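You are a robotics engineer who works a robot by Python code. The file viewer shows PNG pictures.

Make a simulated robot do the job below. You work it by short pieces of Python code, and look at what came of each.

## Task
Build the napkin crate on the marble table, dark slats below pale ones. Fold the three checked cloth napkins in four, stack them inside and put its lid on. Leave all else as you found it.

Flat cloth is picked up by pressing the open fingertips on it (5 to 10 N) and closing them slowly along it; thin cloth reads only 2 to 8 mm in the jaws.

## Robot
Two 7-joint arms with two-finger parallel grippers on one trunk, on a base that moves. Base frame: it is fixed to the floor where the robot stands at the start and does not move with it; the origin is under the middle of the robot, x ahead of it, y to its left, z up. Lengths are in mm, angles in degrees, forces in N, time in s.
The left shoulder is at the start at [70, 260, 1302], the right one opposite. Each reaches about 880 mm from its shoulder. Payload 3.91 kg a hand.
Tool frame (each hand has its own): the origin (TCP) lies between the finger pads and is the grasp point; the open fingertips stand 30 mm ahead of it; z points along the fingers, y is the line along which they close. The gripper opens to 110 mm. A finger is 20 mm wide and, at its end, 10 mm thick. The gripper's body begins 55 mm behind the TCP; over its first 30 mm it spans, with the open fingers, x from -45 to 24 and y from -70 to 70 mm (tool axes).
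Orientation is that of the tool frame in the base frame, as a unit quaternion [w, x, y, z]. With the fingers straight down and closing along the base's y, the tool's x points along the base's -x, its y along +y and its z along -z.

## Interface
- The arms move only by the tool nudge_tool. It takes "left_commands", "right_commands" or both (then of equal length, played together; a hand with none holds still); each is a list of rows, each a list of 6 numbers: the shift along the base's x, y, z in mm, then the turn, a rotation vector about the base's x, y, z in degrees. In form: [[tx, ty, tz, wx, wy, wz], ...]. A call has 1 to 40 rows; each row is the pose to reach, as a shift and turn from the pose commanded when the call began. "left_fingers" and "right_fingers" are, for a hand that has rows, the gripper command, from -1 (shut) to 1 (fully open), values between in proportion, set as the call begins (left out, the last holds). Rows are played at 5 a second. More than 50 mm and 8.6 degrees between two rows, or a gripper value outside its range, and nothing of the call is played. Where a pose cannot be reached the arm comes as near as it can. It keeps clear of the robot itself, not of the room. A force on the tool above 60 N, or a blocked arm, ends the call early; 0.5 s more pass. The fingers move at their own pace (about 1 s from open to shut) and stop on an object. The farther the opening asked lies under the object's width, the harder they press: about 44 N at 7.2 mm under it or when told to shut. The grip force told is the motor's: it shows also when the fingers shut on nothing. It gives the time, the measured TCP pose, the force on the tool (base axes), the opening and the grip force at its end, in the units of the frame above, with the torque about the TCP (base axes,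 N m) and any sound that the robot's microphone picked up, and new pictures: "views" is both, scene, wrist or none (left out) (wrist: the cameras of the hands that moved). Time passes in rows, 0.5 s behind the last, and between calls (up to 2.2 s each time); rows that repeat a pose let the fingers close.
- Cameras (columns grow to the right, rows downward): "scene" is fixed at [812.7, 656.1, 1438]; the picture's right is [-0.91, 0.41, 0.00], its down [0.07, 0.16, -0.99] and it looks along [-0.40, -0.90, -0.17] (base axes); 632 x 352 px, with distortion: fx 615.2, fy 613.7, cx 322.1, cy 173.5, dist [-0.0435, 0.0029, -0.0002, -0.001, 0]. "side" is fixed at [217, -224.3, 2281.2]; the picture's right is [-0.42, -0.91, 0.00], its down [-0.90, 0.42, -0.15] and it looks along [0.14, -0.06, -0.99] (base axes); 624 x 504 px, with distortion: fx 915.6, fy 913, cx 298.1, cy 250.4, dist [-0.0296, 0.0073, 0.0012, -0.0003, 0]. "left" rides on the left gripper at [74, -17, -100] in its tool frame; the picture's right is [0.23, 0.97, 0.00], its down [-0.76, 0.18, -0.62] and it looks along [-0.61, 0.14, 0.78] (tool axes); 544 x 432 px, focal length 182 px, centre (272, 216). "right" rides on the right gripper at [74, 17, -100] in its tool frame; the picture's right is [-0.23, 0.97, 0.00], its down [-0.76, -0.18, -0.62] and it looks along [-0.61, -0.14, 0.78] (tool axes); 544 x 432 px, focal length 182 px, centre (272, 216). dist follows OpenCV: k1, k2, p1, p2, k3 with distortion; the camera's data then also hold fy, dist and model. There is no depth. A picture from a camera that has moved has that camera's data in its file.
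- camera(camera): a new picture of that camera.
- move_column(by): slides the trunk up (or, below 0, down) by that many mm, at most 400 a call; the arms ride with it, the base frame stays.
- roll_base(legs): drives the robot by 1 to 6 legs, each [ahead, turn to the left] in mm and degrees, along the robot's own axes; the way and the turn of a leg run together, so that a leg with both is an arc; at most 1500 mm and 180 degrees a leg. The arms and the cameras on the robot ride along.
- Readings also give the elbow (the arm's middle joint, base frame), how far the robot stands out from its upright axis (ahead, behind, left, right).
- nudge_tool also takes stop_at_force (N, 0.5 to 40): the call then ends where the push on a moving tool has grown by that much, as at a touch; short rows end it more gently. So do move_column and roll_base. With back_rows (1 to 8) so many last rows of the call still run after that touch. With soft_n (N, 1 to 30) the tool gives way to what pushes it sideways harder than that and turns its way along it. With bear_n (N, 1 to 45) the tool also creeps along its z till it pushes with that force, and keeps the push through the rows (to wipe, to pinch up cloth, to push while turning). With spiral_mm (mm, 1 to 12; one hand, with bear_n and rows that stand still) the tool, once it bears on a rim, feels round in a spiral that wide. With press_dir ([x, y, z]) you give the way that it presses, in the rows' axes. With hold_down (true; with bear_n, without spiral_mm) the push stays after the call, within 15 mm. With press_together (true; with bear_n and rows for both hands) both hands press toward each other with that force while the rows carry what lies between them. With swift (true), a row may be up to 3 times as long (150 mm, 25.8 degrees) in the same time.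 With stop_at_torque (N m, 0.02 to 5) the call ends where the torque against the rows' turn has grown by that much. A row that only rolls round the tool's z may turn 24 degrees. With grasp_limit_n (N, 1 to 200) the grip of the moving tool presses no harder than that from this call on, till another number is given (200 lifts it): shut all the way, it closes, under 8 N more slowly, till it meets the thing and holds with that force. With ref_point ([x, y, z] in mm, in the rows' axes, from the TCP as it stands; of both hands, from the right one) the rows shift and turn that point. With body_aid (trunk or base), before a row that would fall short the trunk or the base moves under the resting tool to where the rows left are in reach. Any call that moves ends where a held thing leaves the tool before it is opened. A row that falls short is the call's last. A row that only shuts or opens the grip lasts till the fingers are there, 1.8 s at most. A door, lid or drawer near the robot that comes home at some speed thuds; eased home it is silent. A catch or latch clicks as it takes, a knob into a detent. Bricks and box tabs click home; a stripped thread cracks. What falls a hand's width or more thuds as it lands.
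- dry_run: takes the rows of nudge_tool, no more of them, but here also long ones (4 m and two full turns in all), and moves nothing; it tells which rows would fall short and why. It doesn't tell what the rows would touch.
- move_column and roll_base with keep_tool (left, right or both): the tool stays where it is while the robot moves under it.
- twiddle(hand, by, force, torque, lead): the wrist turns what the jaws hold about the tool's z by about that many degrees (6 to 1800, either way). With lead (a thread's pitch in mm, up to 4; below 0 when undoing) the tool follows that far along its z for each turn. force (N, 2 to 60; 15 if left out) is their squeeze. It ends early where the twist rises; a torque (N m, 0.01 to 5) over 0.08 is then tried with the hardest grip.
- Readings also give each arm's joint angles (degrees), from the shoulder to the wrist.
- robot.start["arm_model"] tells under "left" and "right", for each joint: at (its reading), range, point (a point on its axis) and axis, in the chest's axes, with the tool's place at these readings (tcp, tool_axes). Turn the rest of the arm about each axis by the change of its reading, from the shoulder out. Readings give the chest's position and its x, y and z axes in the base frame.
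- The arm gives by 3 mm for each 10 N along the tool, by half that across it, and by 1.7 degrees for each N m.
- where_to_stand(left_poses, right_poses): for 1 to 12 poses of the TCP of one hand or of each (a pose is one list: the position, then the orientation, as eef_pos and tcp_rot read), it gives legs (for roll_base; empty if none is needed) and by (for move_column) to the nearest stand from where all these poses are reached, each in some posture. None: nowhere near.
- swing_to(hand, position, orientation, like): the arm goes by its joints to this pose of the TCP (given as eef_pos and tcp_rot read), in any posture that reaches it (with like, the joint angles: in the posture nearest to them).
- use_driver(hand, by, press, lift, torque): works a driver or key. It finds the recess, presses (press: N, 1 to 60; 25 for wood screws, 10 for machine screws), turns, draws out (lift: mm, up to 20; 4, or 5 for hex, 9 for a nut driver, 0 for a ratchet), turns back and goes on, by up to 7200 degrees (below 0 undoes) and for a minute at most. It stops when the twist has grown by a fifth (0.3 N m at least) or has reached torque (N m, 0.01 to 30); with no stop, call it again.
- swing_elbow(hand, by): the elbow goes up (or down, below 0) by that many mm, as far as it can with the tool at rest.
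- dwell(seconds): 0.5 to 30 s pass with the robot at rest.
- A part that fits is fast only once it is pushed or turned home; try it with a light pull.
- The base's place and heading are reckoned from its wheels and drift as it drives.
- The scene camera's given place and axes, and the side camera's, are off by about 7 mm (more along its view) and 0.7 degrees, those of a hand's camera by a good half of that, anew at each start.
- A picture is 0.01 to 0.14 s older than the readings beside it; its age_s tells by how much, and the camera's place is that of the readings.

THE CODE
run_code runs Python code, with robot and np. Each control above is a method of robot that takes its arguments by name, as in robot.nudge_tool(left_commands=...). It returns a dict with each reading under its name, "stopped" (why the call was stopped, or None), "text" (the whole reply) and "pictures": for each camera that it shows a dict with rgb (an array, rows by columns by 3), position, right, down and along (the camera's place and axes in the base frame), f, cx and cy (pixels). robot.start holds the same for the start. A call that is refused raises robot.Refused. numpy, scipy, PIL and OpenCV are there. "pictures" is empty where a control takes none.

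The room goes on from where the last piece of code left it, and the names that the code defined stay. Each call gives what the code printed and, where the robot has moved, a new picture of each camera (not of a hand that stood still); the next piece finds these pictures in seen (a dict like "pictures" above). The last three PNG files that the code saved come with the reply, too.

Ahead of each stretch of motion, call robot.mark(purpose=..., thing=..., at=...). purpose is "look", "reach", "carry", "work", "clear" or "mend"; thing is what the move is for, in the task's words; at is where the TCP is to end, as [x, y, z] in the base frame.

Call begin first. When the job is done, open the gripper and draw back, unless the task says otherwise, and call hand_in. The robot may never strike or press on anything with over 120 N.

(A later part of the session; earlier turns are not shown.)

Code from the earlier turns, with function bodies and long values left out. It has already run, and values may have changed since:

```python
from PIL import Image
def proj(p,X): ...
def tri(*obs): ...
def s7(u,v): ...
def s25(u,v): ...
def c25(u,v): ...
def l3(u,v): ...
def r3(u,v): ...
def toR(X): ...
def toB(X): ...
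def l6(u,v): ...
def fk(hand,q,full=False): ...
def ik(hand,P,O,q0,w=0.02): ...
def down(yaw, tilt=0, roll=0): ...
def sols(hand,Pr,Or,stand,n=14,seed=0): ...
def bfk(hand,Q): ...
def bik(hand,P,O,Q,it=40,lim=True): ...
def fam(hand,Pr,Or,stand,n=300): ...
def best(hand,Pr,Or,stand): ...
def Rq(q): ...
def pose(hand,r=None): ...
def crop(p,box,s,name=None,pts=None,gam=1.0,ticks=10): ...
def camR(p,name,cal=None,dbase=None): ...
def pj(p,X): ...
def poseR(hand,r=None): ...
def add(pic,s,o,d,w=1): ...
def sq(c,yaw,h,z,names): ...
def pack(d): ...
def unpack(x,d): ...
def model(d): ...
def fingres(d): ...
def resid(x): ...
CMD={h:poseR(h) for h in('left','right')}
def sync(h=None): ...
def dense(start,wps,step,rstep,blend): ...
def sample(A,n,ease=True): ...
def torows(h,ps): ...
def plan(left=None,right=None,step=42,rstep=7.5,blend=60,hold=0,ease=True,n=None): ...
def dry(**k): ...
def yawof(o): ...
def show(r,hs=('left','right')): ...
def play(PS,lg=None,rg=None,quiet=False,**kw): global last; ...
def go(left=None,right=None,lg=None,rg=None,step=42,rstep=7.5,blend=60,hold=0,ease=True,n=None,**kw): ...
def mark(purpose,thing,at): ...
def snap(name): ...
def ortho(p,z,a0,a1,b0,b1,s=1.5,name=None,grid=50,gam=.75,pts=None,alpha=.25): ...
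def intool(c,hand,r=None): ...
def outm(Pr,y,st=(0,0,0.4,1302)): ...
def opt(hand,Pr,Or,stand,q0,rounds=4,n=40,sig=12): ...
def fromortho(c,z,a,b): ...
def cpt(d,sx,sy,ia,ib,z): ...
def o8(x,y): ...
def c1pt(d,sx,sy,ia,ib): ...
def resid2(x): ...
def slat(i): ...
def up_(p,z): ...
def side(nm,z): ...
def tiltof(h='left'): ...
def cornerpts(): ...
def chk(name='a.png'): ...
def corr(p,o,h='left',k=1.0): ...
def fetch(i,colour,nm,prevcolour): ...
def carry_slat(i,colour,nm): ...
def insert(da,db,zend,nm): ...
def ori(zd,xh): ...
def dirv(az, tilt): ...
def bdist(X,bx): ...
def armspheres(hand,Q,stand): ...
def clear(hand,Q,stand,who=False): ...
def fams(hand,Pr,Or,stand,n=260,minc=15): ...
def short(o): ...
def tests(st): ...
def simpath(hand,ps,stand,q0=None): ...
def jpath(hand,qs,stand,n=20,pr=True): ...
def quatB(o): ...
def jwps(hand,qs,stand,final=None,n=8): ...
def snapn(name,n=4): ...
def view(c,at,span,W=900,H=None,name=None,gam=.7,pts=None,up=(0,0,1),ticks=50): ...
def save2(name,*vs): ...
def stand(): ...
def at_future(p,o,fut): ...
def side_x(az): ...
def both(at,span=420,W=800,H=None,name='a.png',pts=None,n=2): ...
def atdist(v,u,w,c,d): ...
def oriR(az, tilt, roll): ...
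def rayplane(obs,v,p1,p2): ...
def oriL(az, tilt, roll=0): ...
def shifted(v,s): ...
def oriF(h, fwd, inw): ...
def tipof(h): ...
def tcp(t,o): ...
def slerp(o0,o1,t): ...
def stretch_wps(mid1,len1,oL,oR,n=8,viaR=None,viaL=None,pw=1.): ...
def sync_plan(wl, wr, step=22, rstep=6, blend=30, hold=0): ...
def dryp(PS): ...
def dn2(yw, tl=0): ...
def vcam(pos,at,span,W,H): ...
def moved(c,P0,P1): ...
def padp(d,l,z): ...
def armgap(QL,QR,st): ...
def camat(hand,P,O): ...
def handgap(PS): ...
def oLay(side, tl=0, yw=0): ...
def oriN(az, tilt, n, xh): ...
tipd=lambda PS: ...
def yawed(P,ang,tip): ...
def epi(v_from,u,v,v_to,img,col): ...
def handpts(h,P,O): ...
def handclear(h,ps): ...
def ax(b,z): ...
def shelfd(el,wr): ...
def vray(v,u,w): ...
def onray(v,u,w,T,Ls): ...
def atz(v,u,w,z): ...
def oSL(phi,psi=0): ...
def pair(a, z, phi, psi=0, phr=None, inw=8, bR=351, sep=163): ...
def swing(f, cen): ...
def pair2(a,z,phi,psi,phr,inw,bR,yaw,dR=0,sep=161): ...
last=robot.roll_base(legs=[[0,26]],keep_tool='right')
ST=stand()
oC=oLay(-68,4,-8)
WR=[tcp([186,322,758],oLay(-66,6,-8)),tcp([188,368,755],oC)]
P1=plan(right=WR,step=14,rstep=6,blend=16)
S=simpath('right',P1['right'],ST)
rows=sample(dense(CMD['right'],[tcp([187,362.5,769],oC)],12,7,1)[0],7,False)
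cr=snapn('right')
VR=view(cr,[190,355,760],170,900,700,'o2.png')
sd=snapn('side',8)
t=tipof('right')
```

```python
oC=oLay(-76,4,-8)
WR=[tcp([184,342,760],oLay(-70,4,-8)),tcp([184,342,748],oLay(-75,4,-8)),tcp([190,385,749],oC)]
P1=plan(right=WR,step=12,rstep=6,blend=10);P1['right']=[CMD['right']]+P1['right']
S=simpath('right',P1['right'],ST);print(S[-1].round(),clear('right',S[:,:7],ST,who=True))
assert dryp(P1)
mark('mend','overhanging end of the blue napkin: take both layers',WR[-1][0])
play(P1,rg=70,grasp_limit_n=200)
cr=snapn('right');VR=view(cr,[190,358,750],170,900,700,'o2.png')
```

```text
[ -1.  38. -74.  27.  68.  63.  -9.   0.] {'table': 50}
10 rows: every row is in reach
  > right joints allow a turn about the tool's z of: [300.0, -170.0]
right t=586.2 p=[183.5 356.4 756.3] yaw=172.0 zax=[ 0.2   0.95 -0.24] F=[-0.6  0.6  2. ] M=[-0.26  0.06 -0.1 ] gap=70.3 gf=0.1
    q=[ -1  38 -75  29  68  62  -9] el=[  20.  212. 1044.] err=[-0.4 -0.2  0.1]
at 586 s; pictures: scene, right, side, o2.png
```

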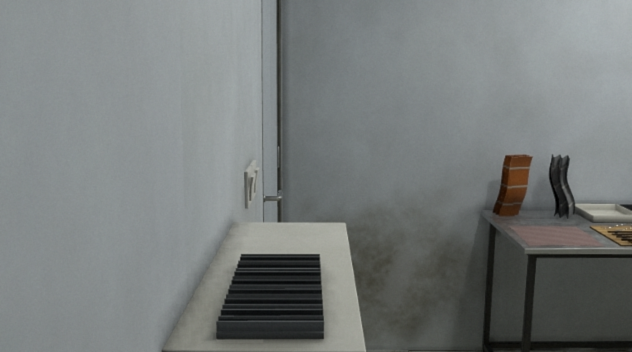

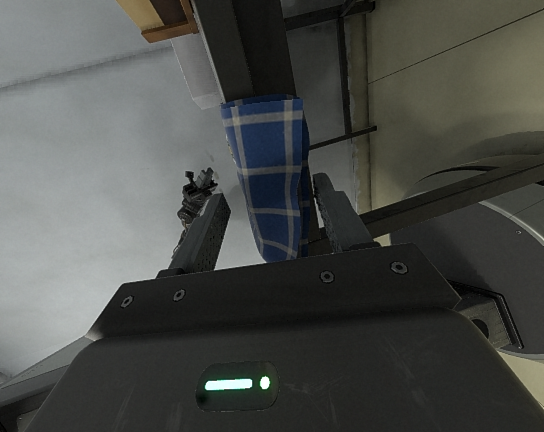

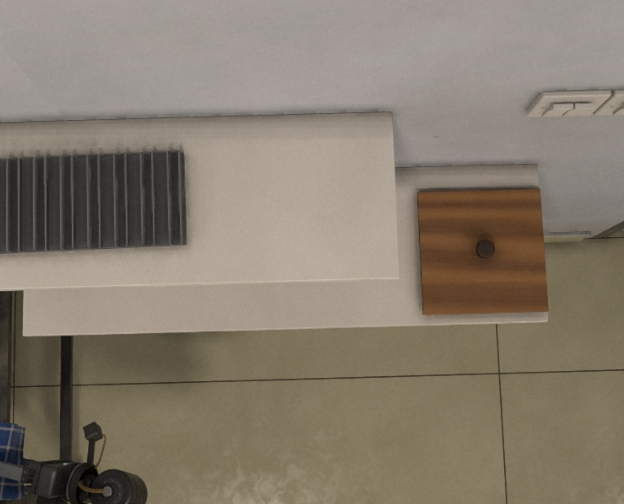

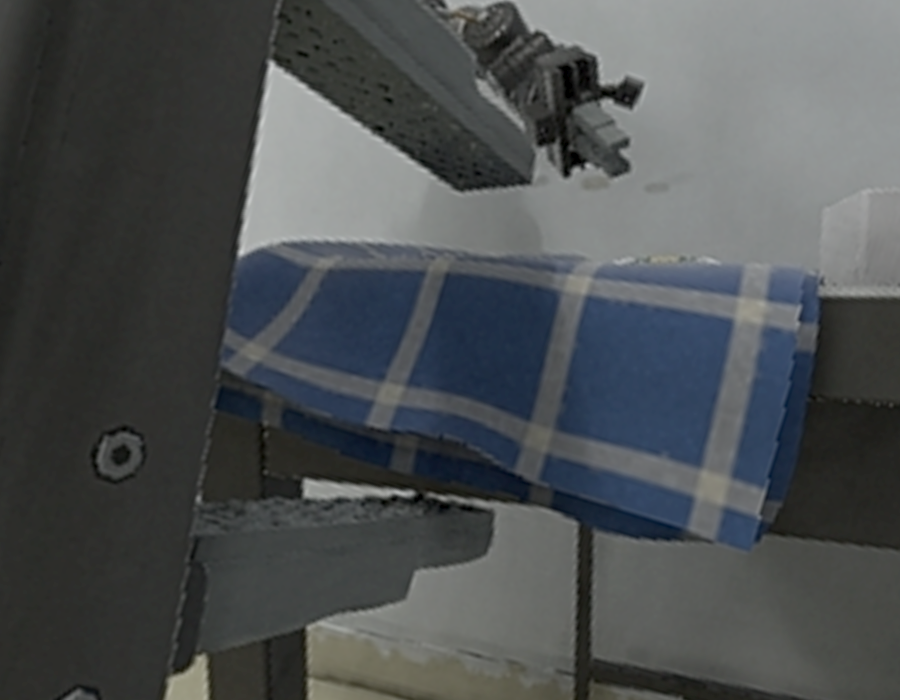

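```python
Vp=vcam([231.79,222.84,800.8],[190,355,760],170,900,700)
for a,b in (((402,487),(402,472)),((535,527),(540,503)),((272,443),(270,425))):
    d1=vray(Vp,*a);d2=vray(VR,*b);A=np.stack([d1,-d2],1);s=np.linalg.lstsq(A,VR['position']-Vp['position'],rcond=None)[0];print((Vp['position']+d1*s[0]).round(),(VR['position']+d2*s[1]).round())
t=tipof('right');print('lower tip',t+35*oC[:,1]*-np.sign(oC[2,1]))
```

```text
[173. 372. 721.] [173. 373. 721.]
[206. 365. 720.] [206. 365. 720.]
[144. 365. 731.] [143. 365. 731.]
lower tip [188.82 376.62 715.04]
at 586 s; pictures: none, as the robot has not moved
```

```python
def cb(b,z): return tcp([187+(b-362)*np.tan(np.radians(8)),b,z],oC)
WR=[cb(386,744),cb(397,744),cb(396.4,751),cb(386.4,754),cb(376.4,758),cb(368.4,764),cb(363,773)]
P1=plan(right=WR,step=6,rstep=6,blend=4)
assert dryp(P1)
play(P1)
cr=snapn('right');VR=view(cr,[190,355,755],170,900,700,'o2.png')
```

```text
13 rows: every row is in reach
  > right joints allow a turn about the tool's z of: [310.0, -180.0]
right t=589.2 p=[180.8 334.5 779.9] yaw=172.0 zax=[ 0.2   0.95 -0.24] F=[-0.4  0.8  1.9] M=[-0.24  0.06 -0.07] gap=70.3 gf=0.0
    q=[ -2  46 -80  40  68  56 -12] el=[  33.  171. 1075.] err=[-0.2 -0.1 -0.3]
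at 589 s; pictures: scene, right, side, o2.png
```

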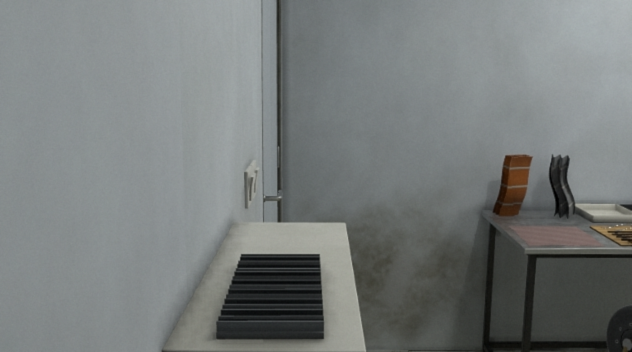

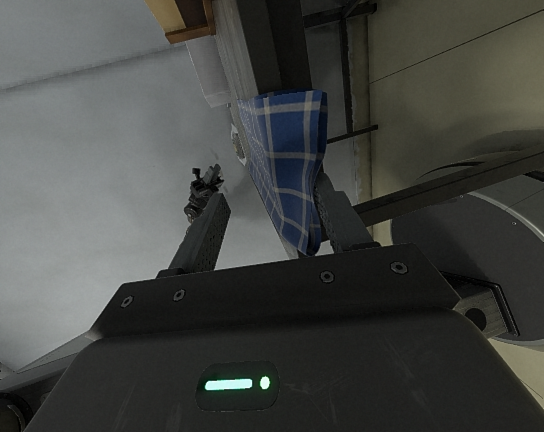

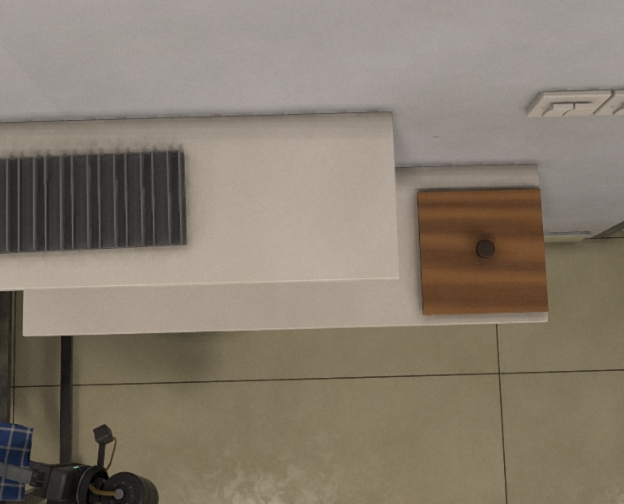

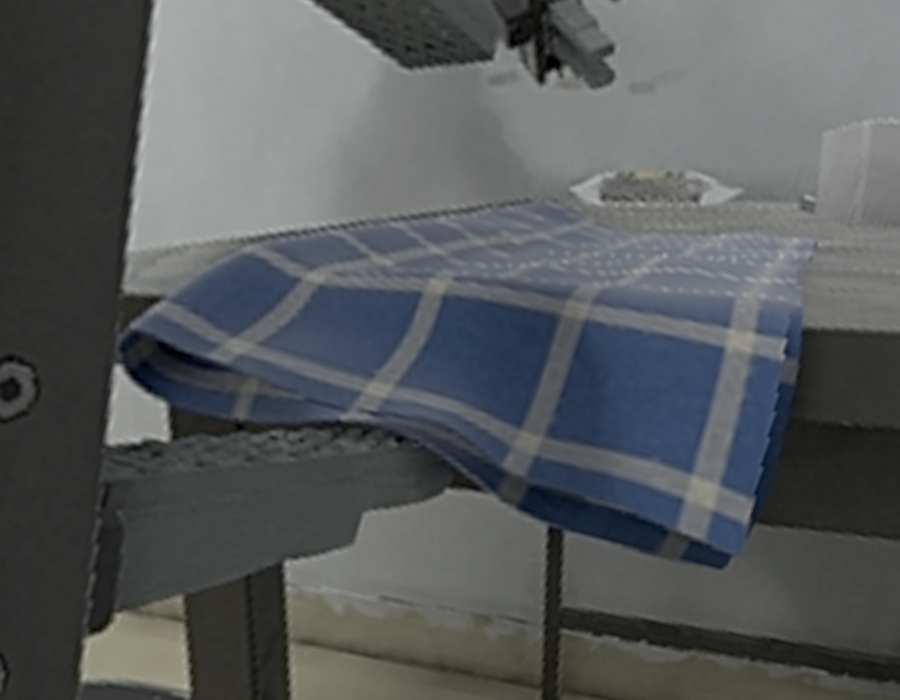

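```python
rows=sample(dense(CMD['right'],[cb(354,764)],12,7,1)[0],11,False)
play({'right':rows+[rows[-1]]*2},rg=0,grasp_limit_n=22)
if last['right_finger_gap']>5: play({'right':[CMD['right']]},rg=0,grasp_limit_n=22)
cr=snapn('right');VR=view(cr,[190,350,760],170,900,700,'o2.png')
```

```text
> right joints allow a turn about the tool's z of: [300.0, -170.0]
right t=592.1 p=[180.  325.4 771.1] yaw=171.6 zax=[ 0.2   0.95 -0.24] F=[-0.2  0.7  2.2] M=[-0.2   0.04 -0.04] gap=2.1 gf=39.0
    q=[ -4  43 -70  34  65  64 -12] el=[  19.  183. 1062.] err=[ 0.3 -0.2 -0.1]
at 592 s; pictures: scene, right, side, o2.png
```

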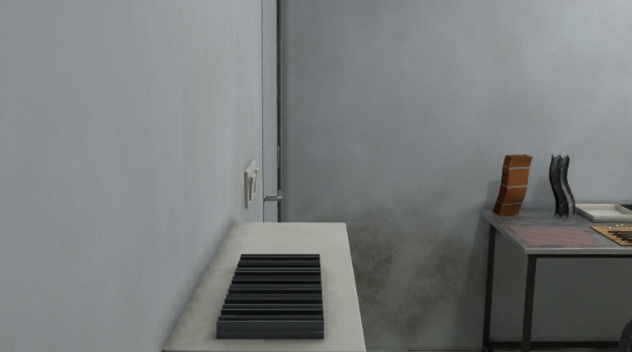

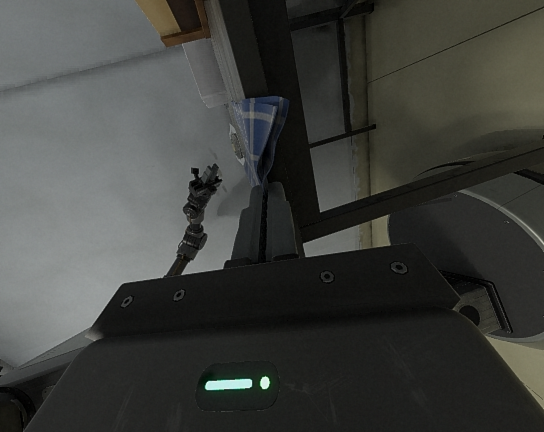

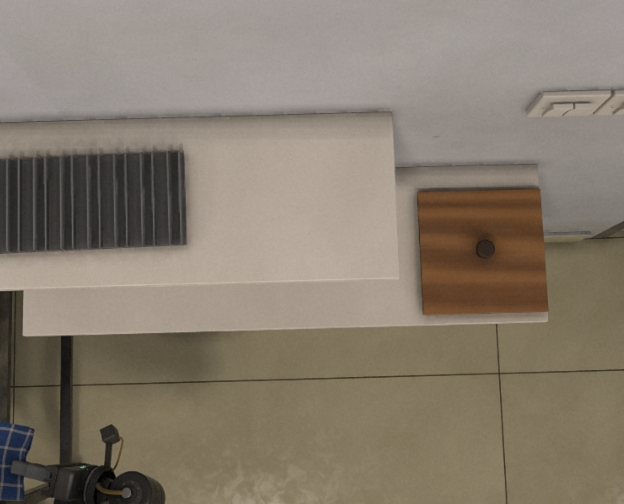

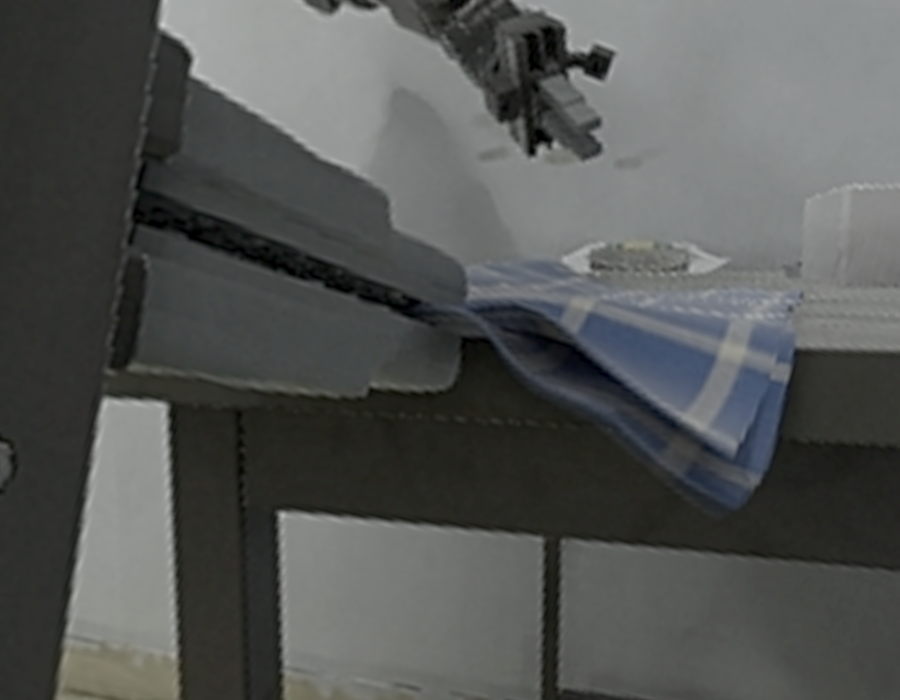

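```python
W=[tcp([187,345,770],oLay(-73,4,-7)),tcp([199,274,848],oLay(-50,3,-3))]
mark('work','fold the blue napkin a second time',tcp([208,438,780],oLay(36,2,-3))[0])
P1=plan(right=W,step=18,blend=12);assert dryp(P1);play(P1,rg=0,grasp_limit_n=20)
cr=snapn('right');cl=snapn('left')
Image.fromarray(((cr['rgb']/255.)**.7*255).astype(np.uint8)).resize((1088,864)).save('o1.png')
ortho(cl,764,110,350,300,560,3,'o2.png',grid=20)
ortho(cr,764,110,350,260,560,3,'o3.png',grid=20)
```

```text
9 rows: every row is in reach
  > right joints allow a turn about the tool's z of: [220.0, -130.0]
right t=594.8 p=[195.5 251.4 867.3] yaw=177.1 zax=[ 0.09  0.76 -0.64] F=[-1.   0.3  0.9] M=[-0.09 -0.04 -0.11] gap=2.1 gf=22.4
    q=[  29   82 -116   87   32   33  -43] el=[ 120.   82. 1286.] err=[-0.8  0.3  0. ]
at 595 s; pictures: scene, right, side, o1.png, o2.png, o3.png
```

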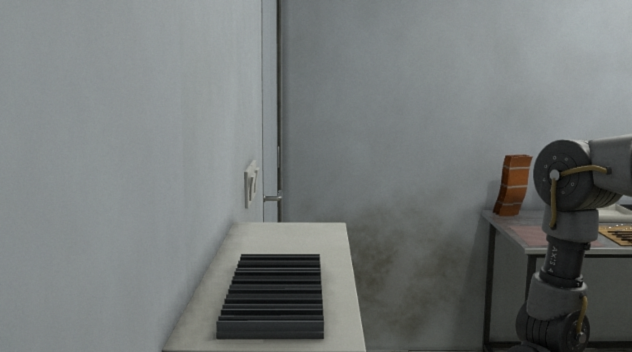

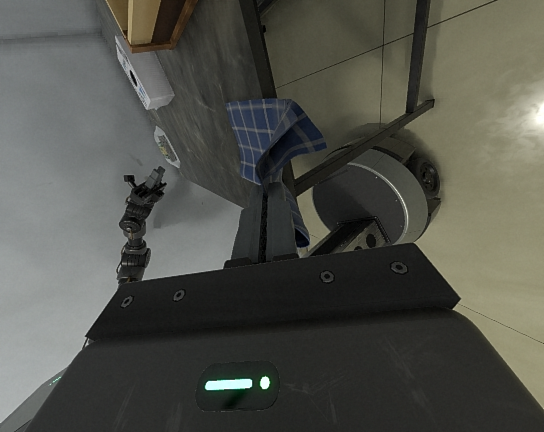

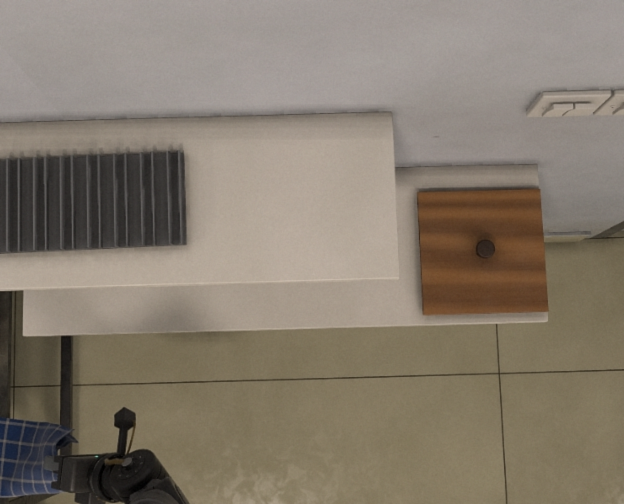

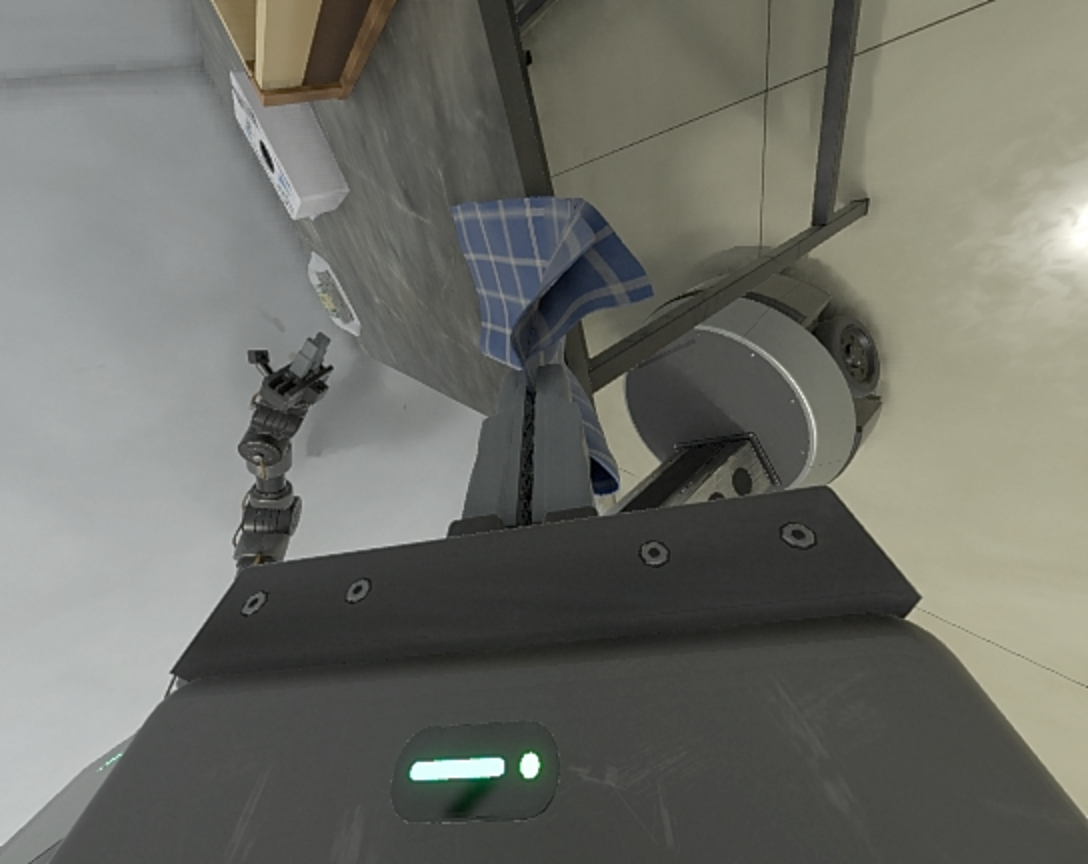

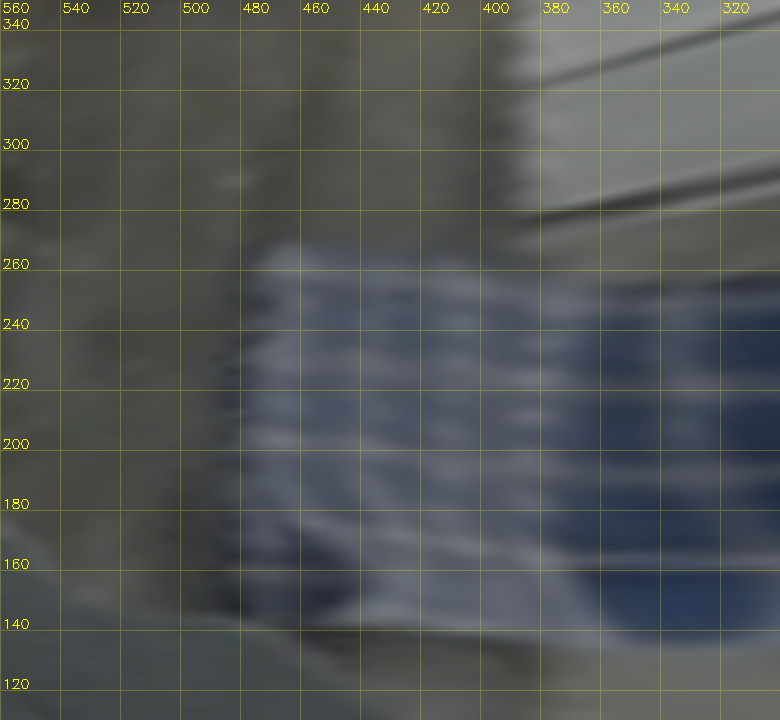

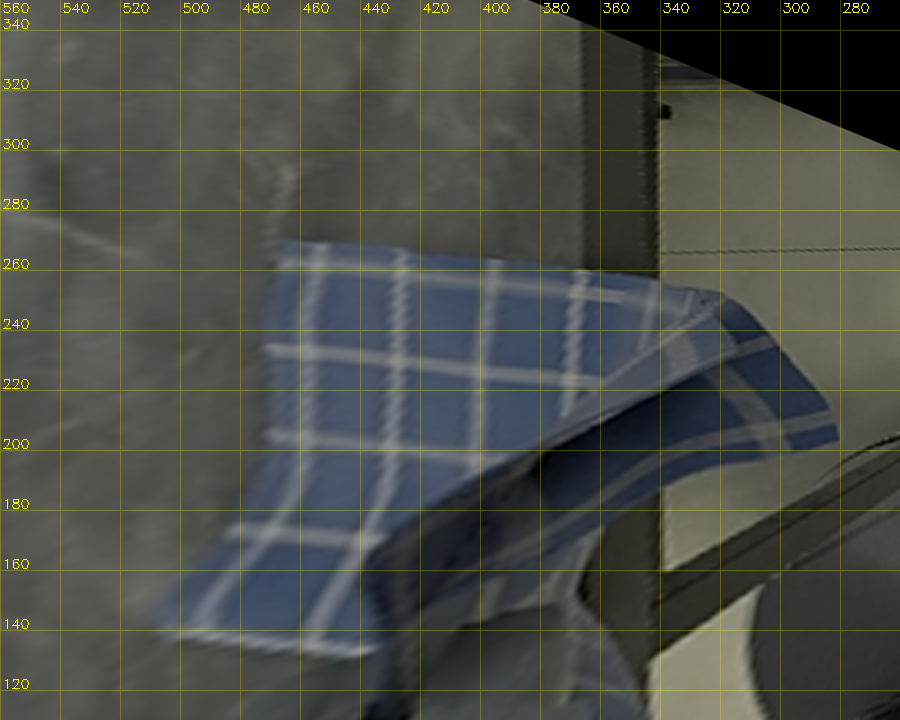

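```python
W=[tcp([197,263,852],oLay(-48,3,-4)),tcp([196,336,876],oLay(-15,2,-4)),tcp([198,402,820],oLay(18,2,-4))]
P1=plan(right=W,step=18,blend=10);print(dryp(P1));play(P1)
cr=snapn('right');cl=snapn('left')
Image.fromarray(((cr['rgb']/255.)**.7*255).astype(np.uint8)).resize((1088,864)).save('o1.png')
view(cl,[200,400,790],260,900,600,'o2.png')
ortho(cr,765,110,350,300,560,3,'o3.png',grid=20)
```

```text
13 rows: every row is in reach
True
  > right joints allow a turn about the tool's z of: [160.0, -190.0]
right t=598.3 p=[197.4 411.4 848.5] yaw=176.2 zax=[ 0.01 -0.31 -0.95] F=[-0.4 -0.4 -0.4] M=[ 0.08 -0.02  0.02] gap=2.1 gf=22.3
    q=[  64   45 -112  108  -76  -29   10] el=[ 258.  302. 1224.] err=[-0.2  0.1 -0. ]
at 598 s; pictures: scene, right, side, o1.png, o2.png, o3.png
```

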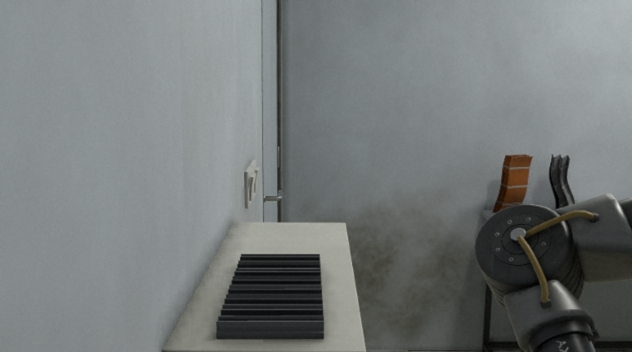

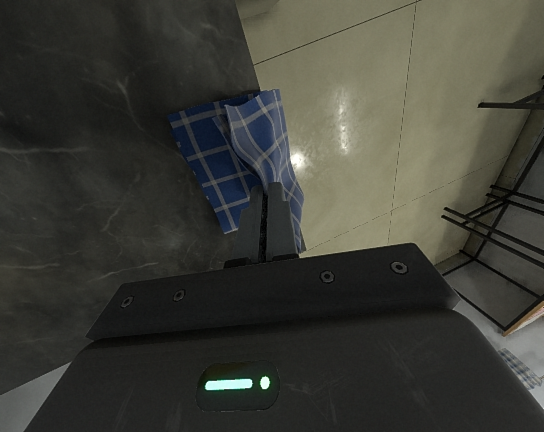

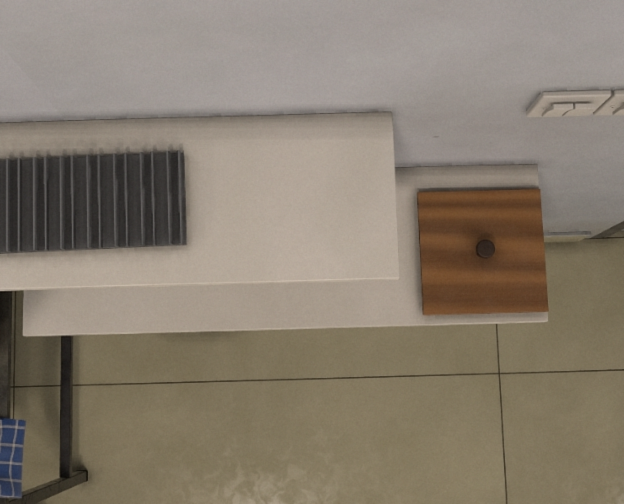

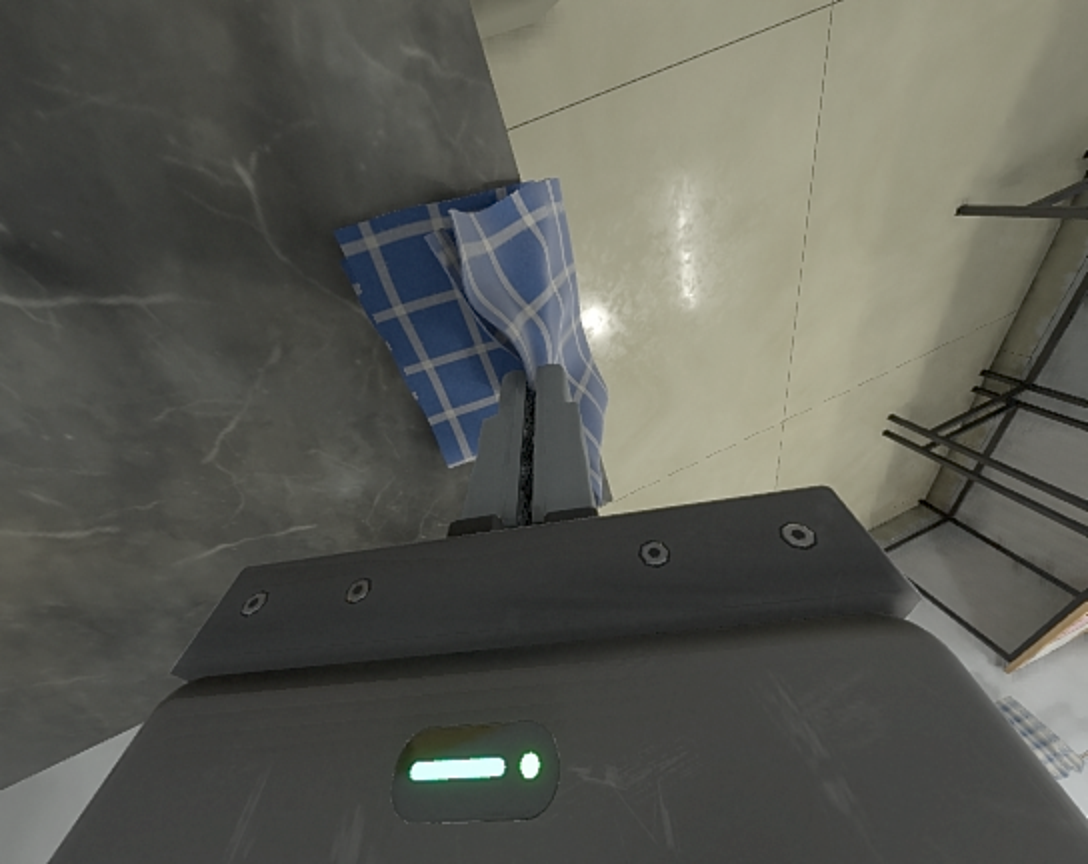

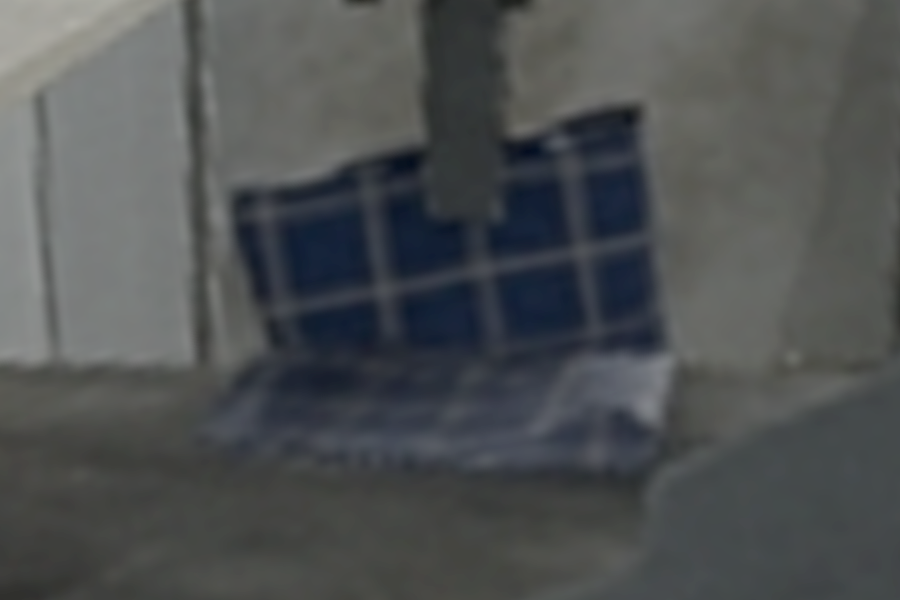

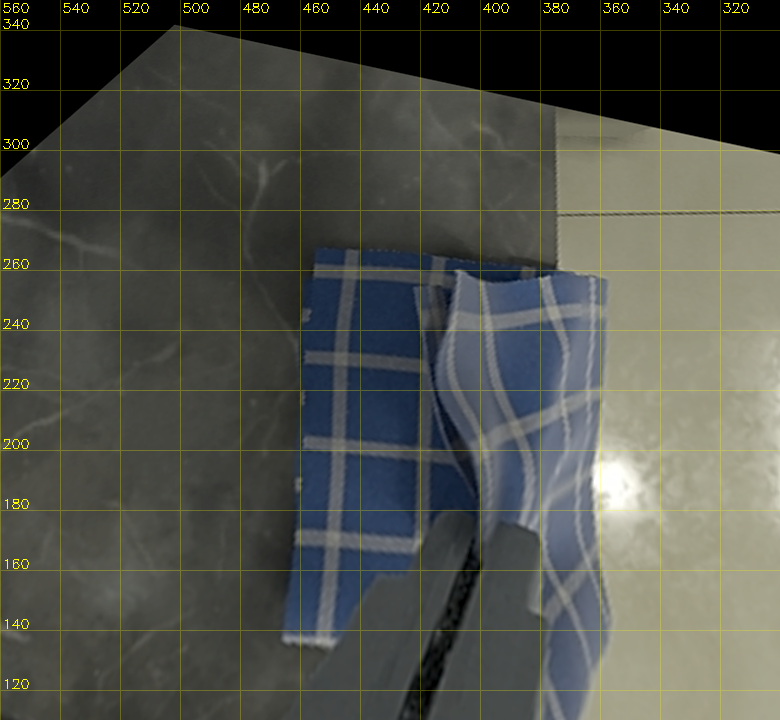

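```python
W=[tcp([198,434,780],oLay(36,2,-4))]
P1=plan(right=W,step=14,rstep=5);assert dryp(P1);play(P1)
cr=snapn('right');ortho(cr,768,110,350,300,560,3,'o2.png',grid=20)
mark('clear','blue napkin',tcp([200,420,848],oLay(0,2,-4))[0])
W=[tcp([198.5,443,782],oLay(35,2,-4)),tcp([200,461,794],oLay(30,2,-4)),tcp([200,459,826],oLay(20,2,-4)),tcp([199,420,848],oLay(0,4,-4))]
P1=plan(right=W,step=14,rstep=6,blend=14);P1['right']=[CMD['right']]+P1['right']
assert dryp(P1);play(P1,rg=18,grasp_limit_n=200)
cr=snapn('right');cl=snapn('left');sd=snapn('side')
view(cl,[200,410,780],240,900,500,'o1.png')
ortho(cr,772,110,350,300,560,3,'o3.png',grid=20)
```

```text
6 rows: every row is in reach
  > right joints allow a turn about the tool's z of: [150.0, -190.0]
right t=600.1 p=[197.9 452.3 804.3] yaw=176.0 zax=[-0.01 -0.59 -0.81] F=[-0.3  0.3  0.4] M=[ 0.04 -0.02  0.04] gap=2.1 gf=22.5
    q=[  67   19 -131   84  -76  -11   17] el=[ 251.  466. 1197.] err=[-0.3  0.7  0. ]
11 rows: every row is in reach
  > right joints allow a turn about the tool's z of: [170.0, -170.0]
right t=603.1 p=[196.4 421.  878. ] yaw=176.1 zax=[ 0.07 -0.   -1.  ] F=[-0.4  0.1 -0.4] M=[ 0.03 -0.03  0.  ] gap=18.2 gf=0.1
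    q=[  72   57 -121  120  -52  -34   -2] el=[ 249.  232. 1275.] err=[-0.5  0.9  0.1]
at 603 s; pictures: scene, right, side, o2.png, o1.png, o3.png
```

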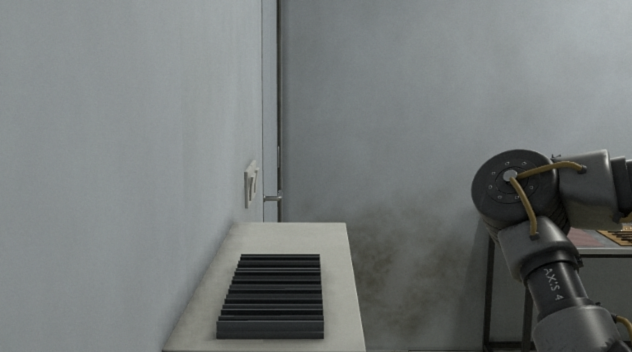

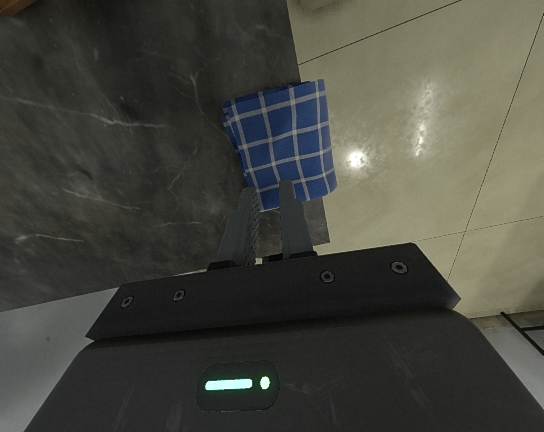

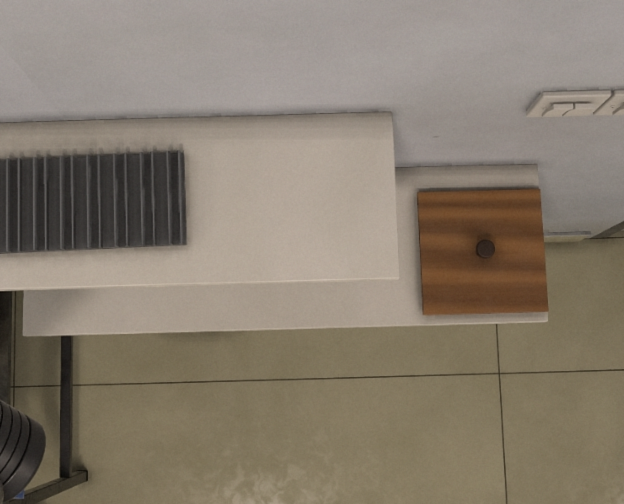

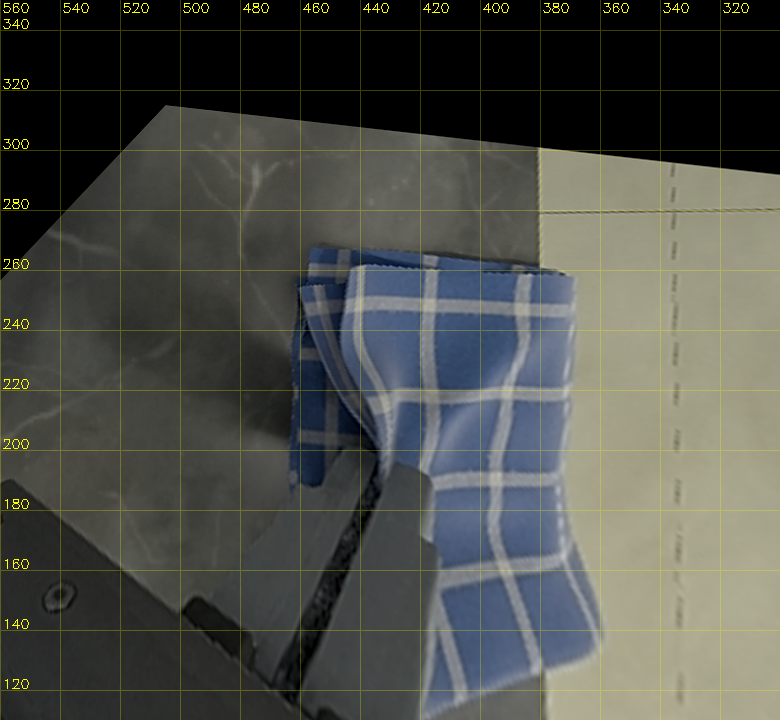

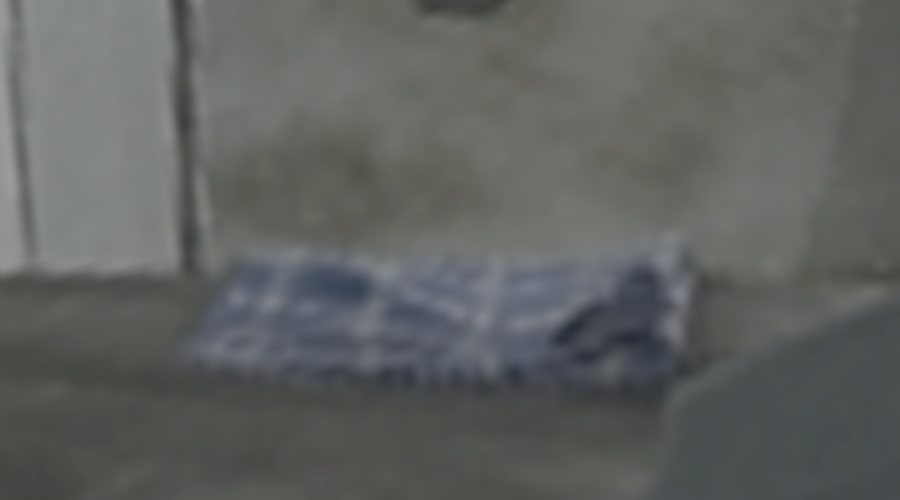

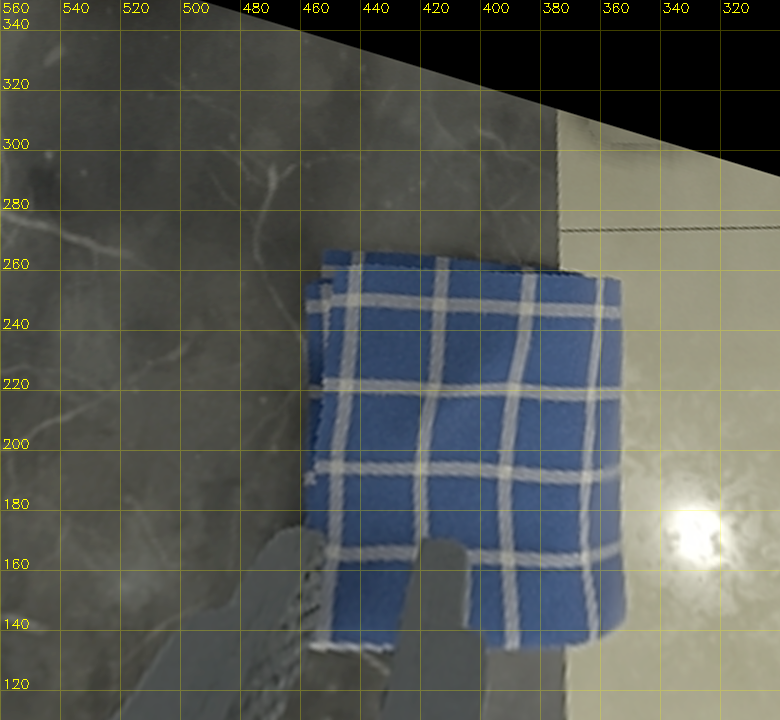

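```python
ST=stand()
for tl in (12,18):
    W=[tcp([197,363,766],oLay(-72,tl,-3)),tcp([200,372,835],oLay(-55,tl,-2)),tcp([250,410,935],oLay(-25,tl,-1)),tcp([380,455,975],oLay(0,tl,0)),tcp([466,455,960],oLay(10,tl,0)),tcp([468,452,918],oLay(14,tl,0)),tcp([468,500,876],oLay(20,tl,0)),tcp([468,540,820],oLay(24,tl,0))]
    ps=[];cur=CMD['right']
    for w in W: ps+=sample(dense(cur,[w],22,7,1)[0],10,False);cur=w
    S=simpath('right',ps,ST);print(tl);print(S[9::10].round(0).astype(int),clear('right',S[10:,:7],ST,who=True),handclear('right',ps[10:]))
oC=oLay(-72,14,-3)
W=[tcp([197,358,828],oLay(-36,8,-3)),tcp([196,345,782],oLay(-60,12,-3)),tcp([196,350,757],oLay(-70,14,-3)),tcp([198,373,756],oC)]
P1=plan(right=W,step=20,rstep=7,blend=12);print(dryp(P1))
mark('reach','folded blue napkin',W[-1][0])
play(P1,rg=68)
cr=snapn('right')
VR=view(cr,[198,358,762],170,900,700,'o2.png')
```

```text
12
[[   3   48  -96   41   74   41  -11    0]
 [  36   73 -127   95   45   15  -44    0]
 [  72   85 -115  125  -24  -21  -36    0]
 [  90   57 -110  105  -67  -17  -15    0]
 [  89   44 -114   77  -69  -11  -27    0]
 [  84   39 -116   70  -67  -12  -28    0]
 [  78   24 -119   53  -68   -9  -29    0]
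 [  67    2 -147   15  -60   21  -29    4]] {'crate': 38} {}
18
[[   3   48 -102   45   77   30  -13    0]
 [  30   72 -124   96   51    9  -46    0]
 [  65   85 -112  128  -15  -30  -41    0]
 [  86   58 -106  109  -68  -26  -12    0]
 [  86   46 -108   83  -70  -21  -25    0]
 [  81   42 -111   76  -67  -22  -27    0]
 [  76   28 -113   60  -69  -21  -27    0]
 [  68   12 -117   32  -65  -15  -35    0]] {'crate': 34} {'crate': 45}
13 rows: every row is in reach
True
  > right joints allow a turn about the tool's z of: [300.0, -170.0]
right t=606.2 p=[188.  345.8 764.5] yaw=177.0 zax=[ 0.29  0.91 -0.3 ] F=[-0.7  0.3  1.8] M=[-0.23  0.06 -0.1 ] gap=67.9 gf=0.1
    q=[  1  48 -90  45  68  41 -18] el=[  46.  171. 1080.] err=[-1.3  0.1 -0.5]
at 606 s; pictures: scene, right, side, o2.png
```

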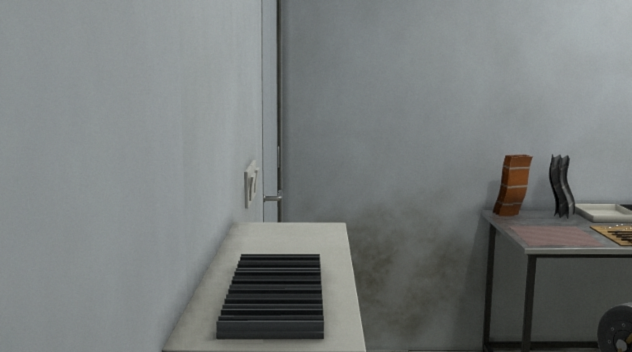

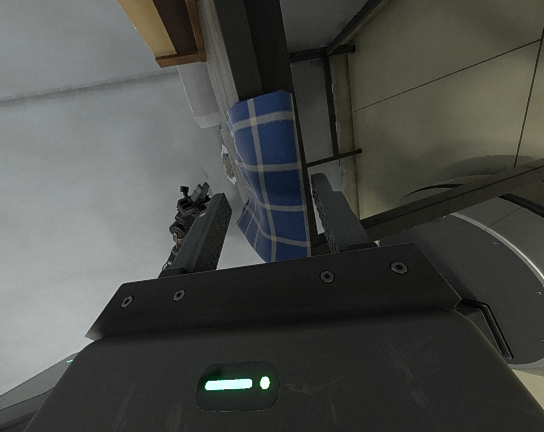

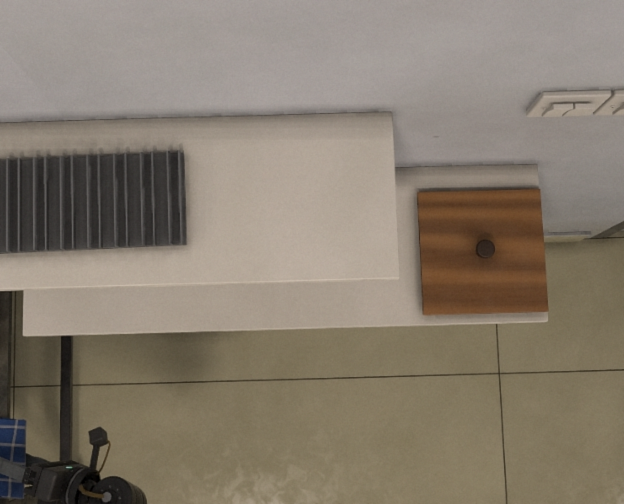

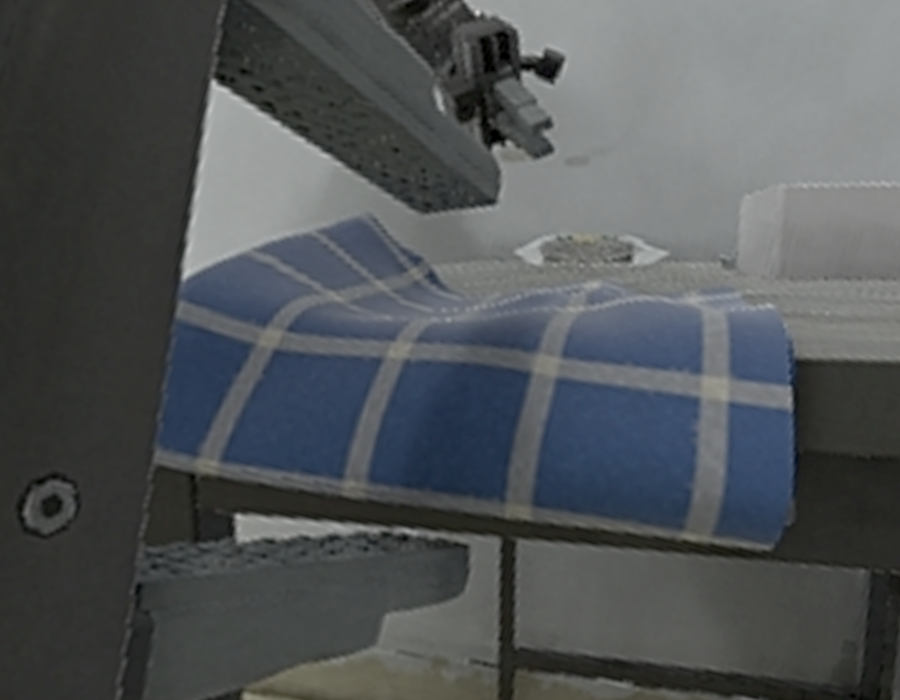

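```python
def cb(b,z): return tcp([197+(b-362)*np.tan(np.radians(3)),b,z],oC)
WR=[cb(385.5,757),cb(383.5,765),cb(373.5,771),cb(366.5,780)]
mark('work','clamp the folded blue napkin',cb(356,767)[0])
P1=plan(right=WR,step=6,rstep=6,blend=4);assert dryp(P1);play(P1)
cr=snapn('right');VR=view(cr,[198,355,762],170,900,700,'o1.png')
```

```text
9 rows: every row is in reach
  > right joints allow a turn about the tool's z of: [290.0, -160.0]
right t=608.3 p=[188.  340.  788.3] yaw=177.0 zax=[ 0.29  0.91 -0.3 ] F=[-0.4  0.5  1.5] M=[-0.19  0.06 -0.08] gap=67.9 gf=0.1
    q=[  3  54 -95  56  67  37 -21] el=[  65.  149. 1110.] err=[-0.6  0.8 -0.7]
at 608 s; pictures: scene, right, side, o1.png
```

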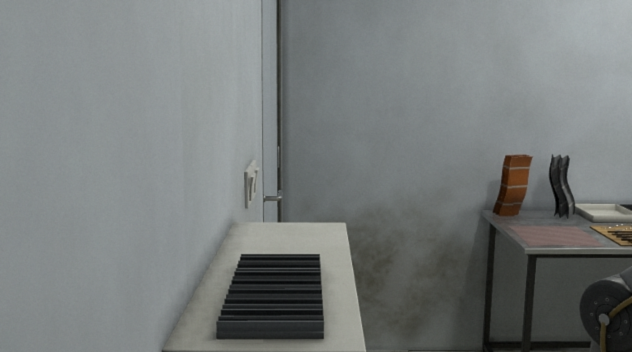

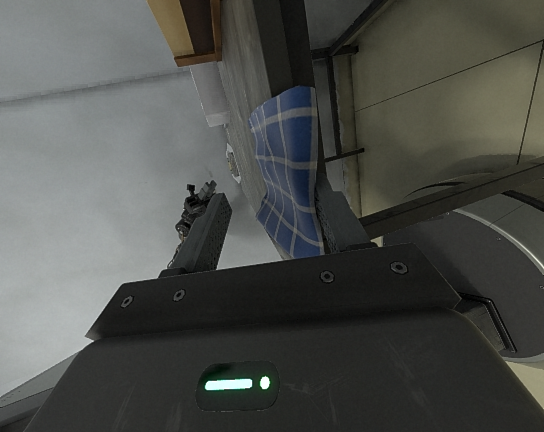

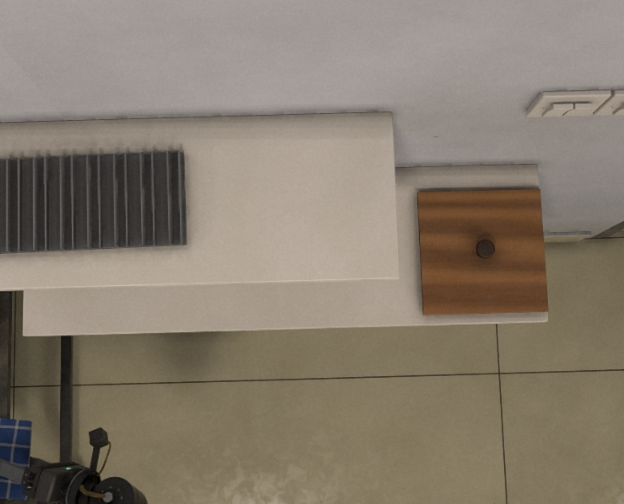

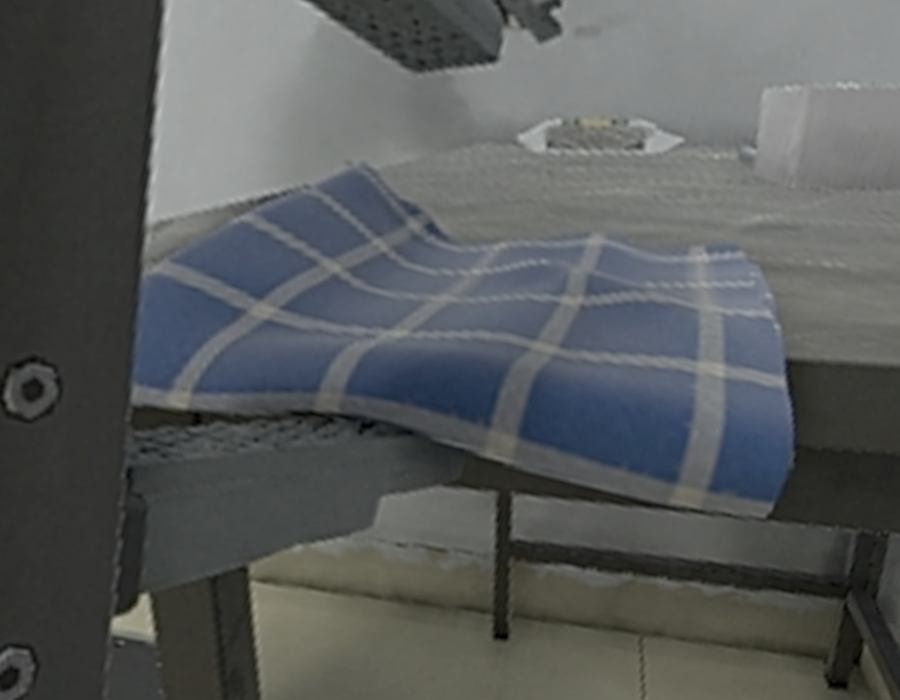

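```python
rows=sample(dense(CMD['right'],[cb(358,767)],12,7,1)[0],10,False)
play({'right':rows+[rows[-1]]*2},rg=0,grasp_limit_n=22)
if last['right_finger_gap']>5: play({'right':[CMD['right']]},rg=0,grasp_limit_n=22)
cr=snapn('right');VR=view(cr,[198,352,765],170,900,700,'o2.png')
```

```text
> right joints allow a turn about the tool's z of: [300.0, -170.0]
right t=611.2 p=[187.3 331.5 776. ] yaw=177.0 zax=[ 0.29  0.91 -0.3 ] F=[-0.7  0.5  2. ] M=[-0.26  0.06 -0.12] gap=3.5 gf=17.8
    q=[  0  50 -90  48  68  41 -18] el=[  48.  159. 1092.] err=[-0.8  0.7  0. ]
at 611 s; pictures: scene, right, side, o2.png
```

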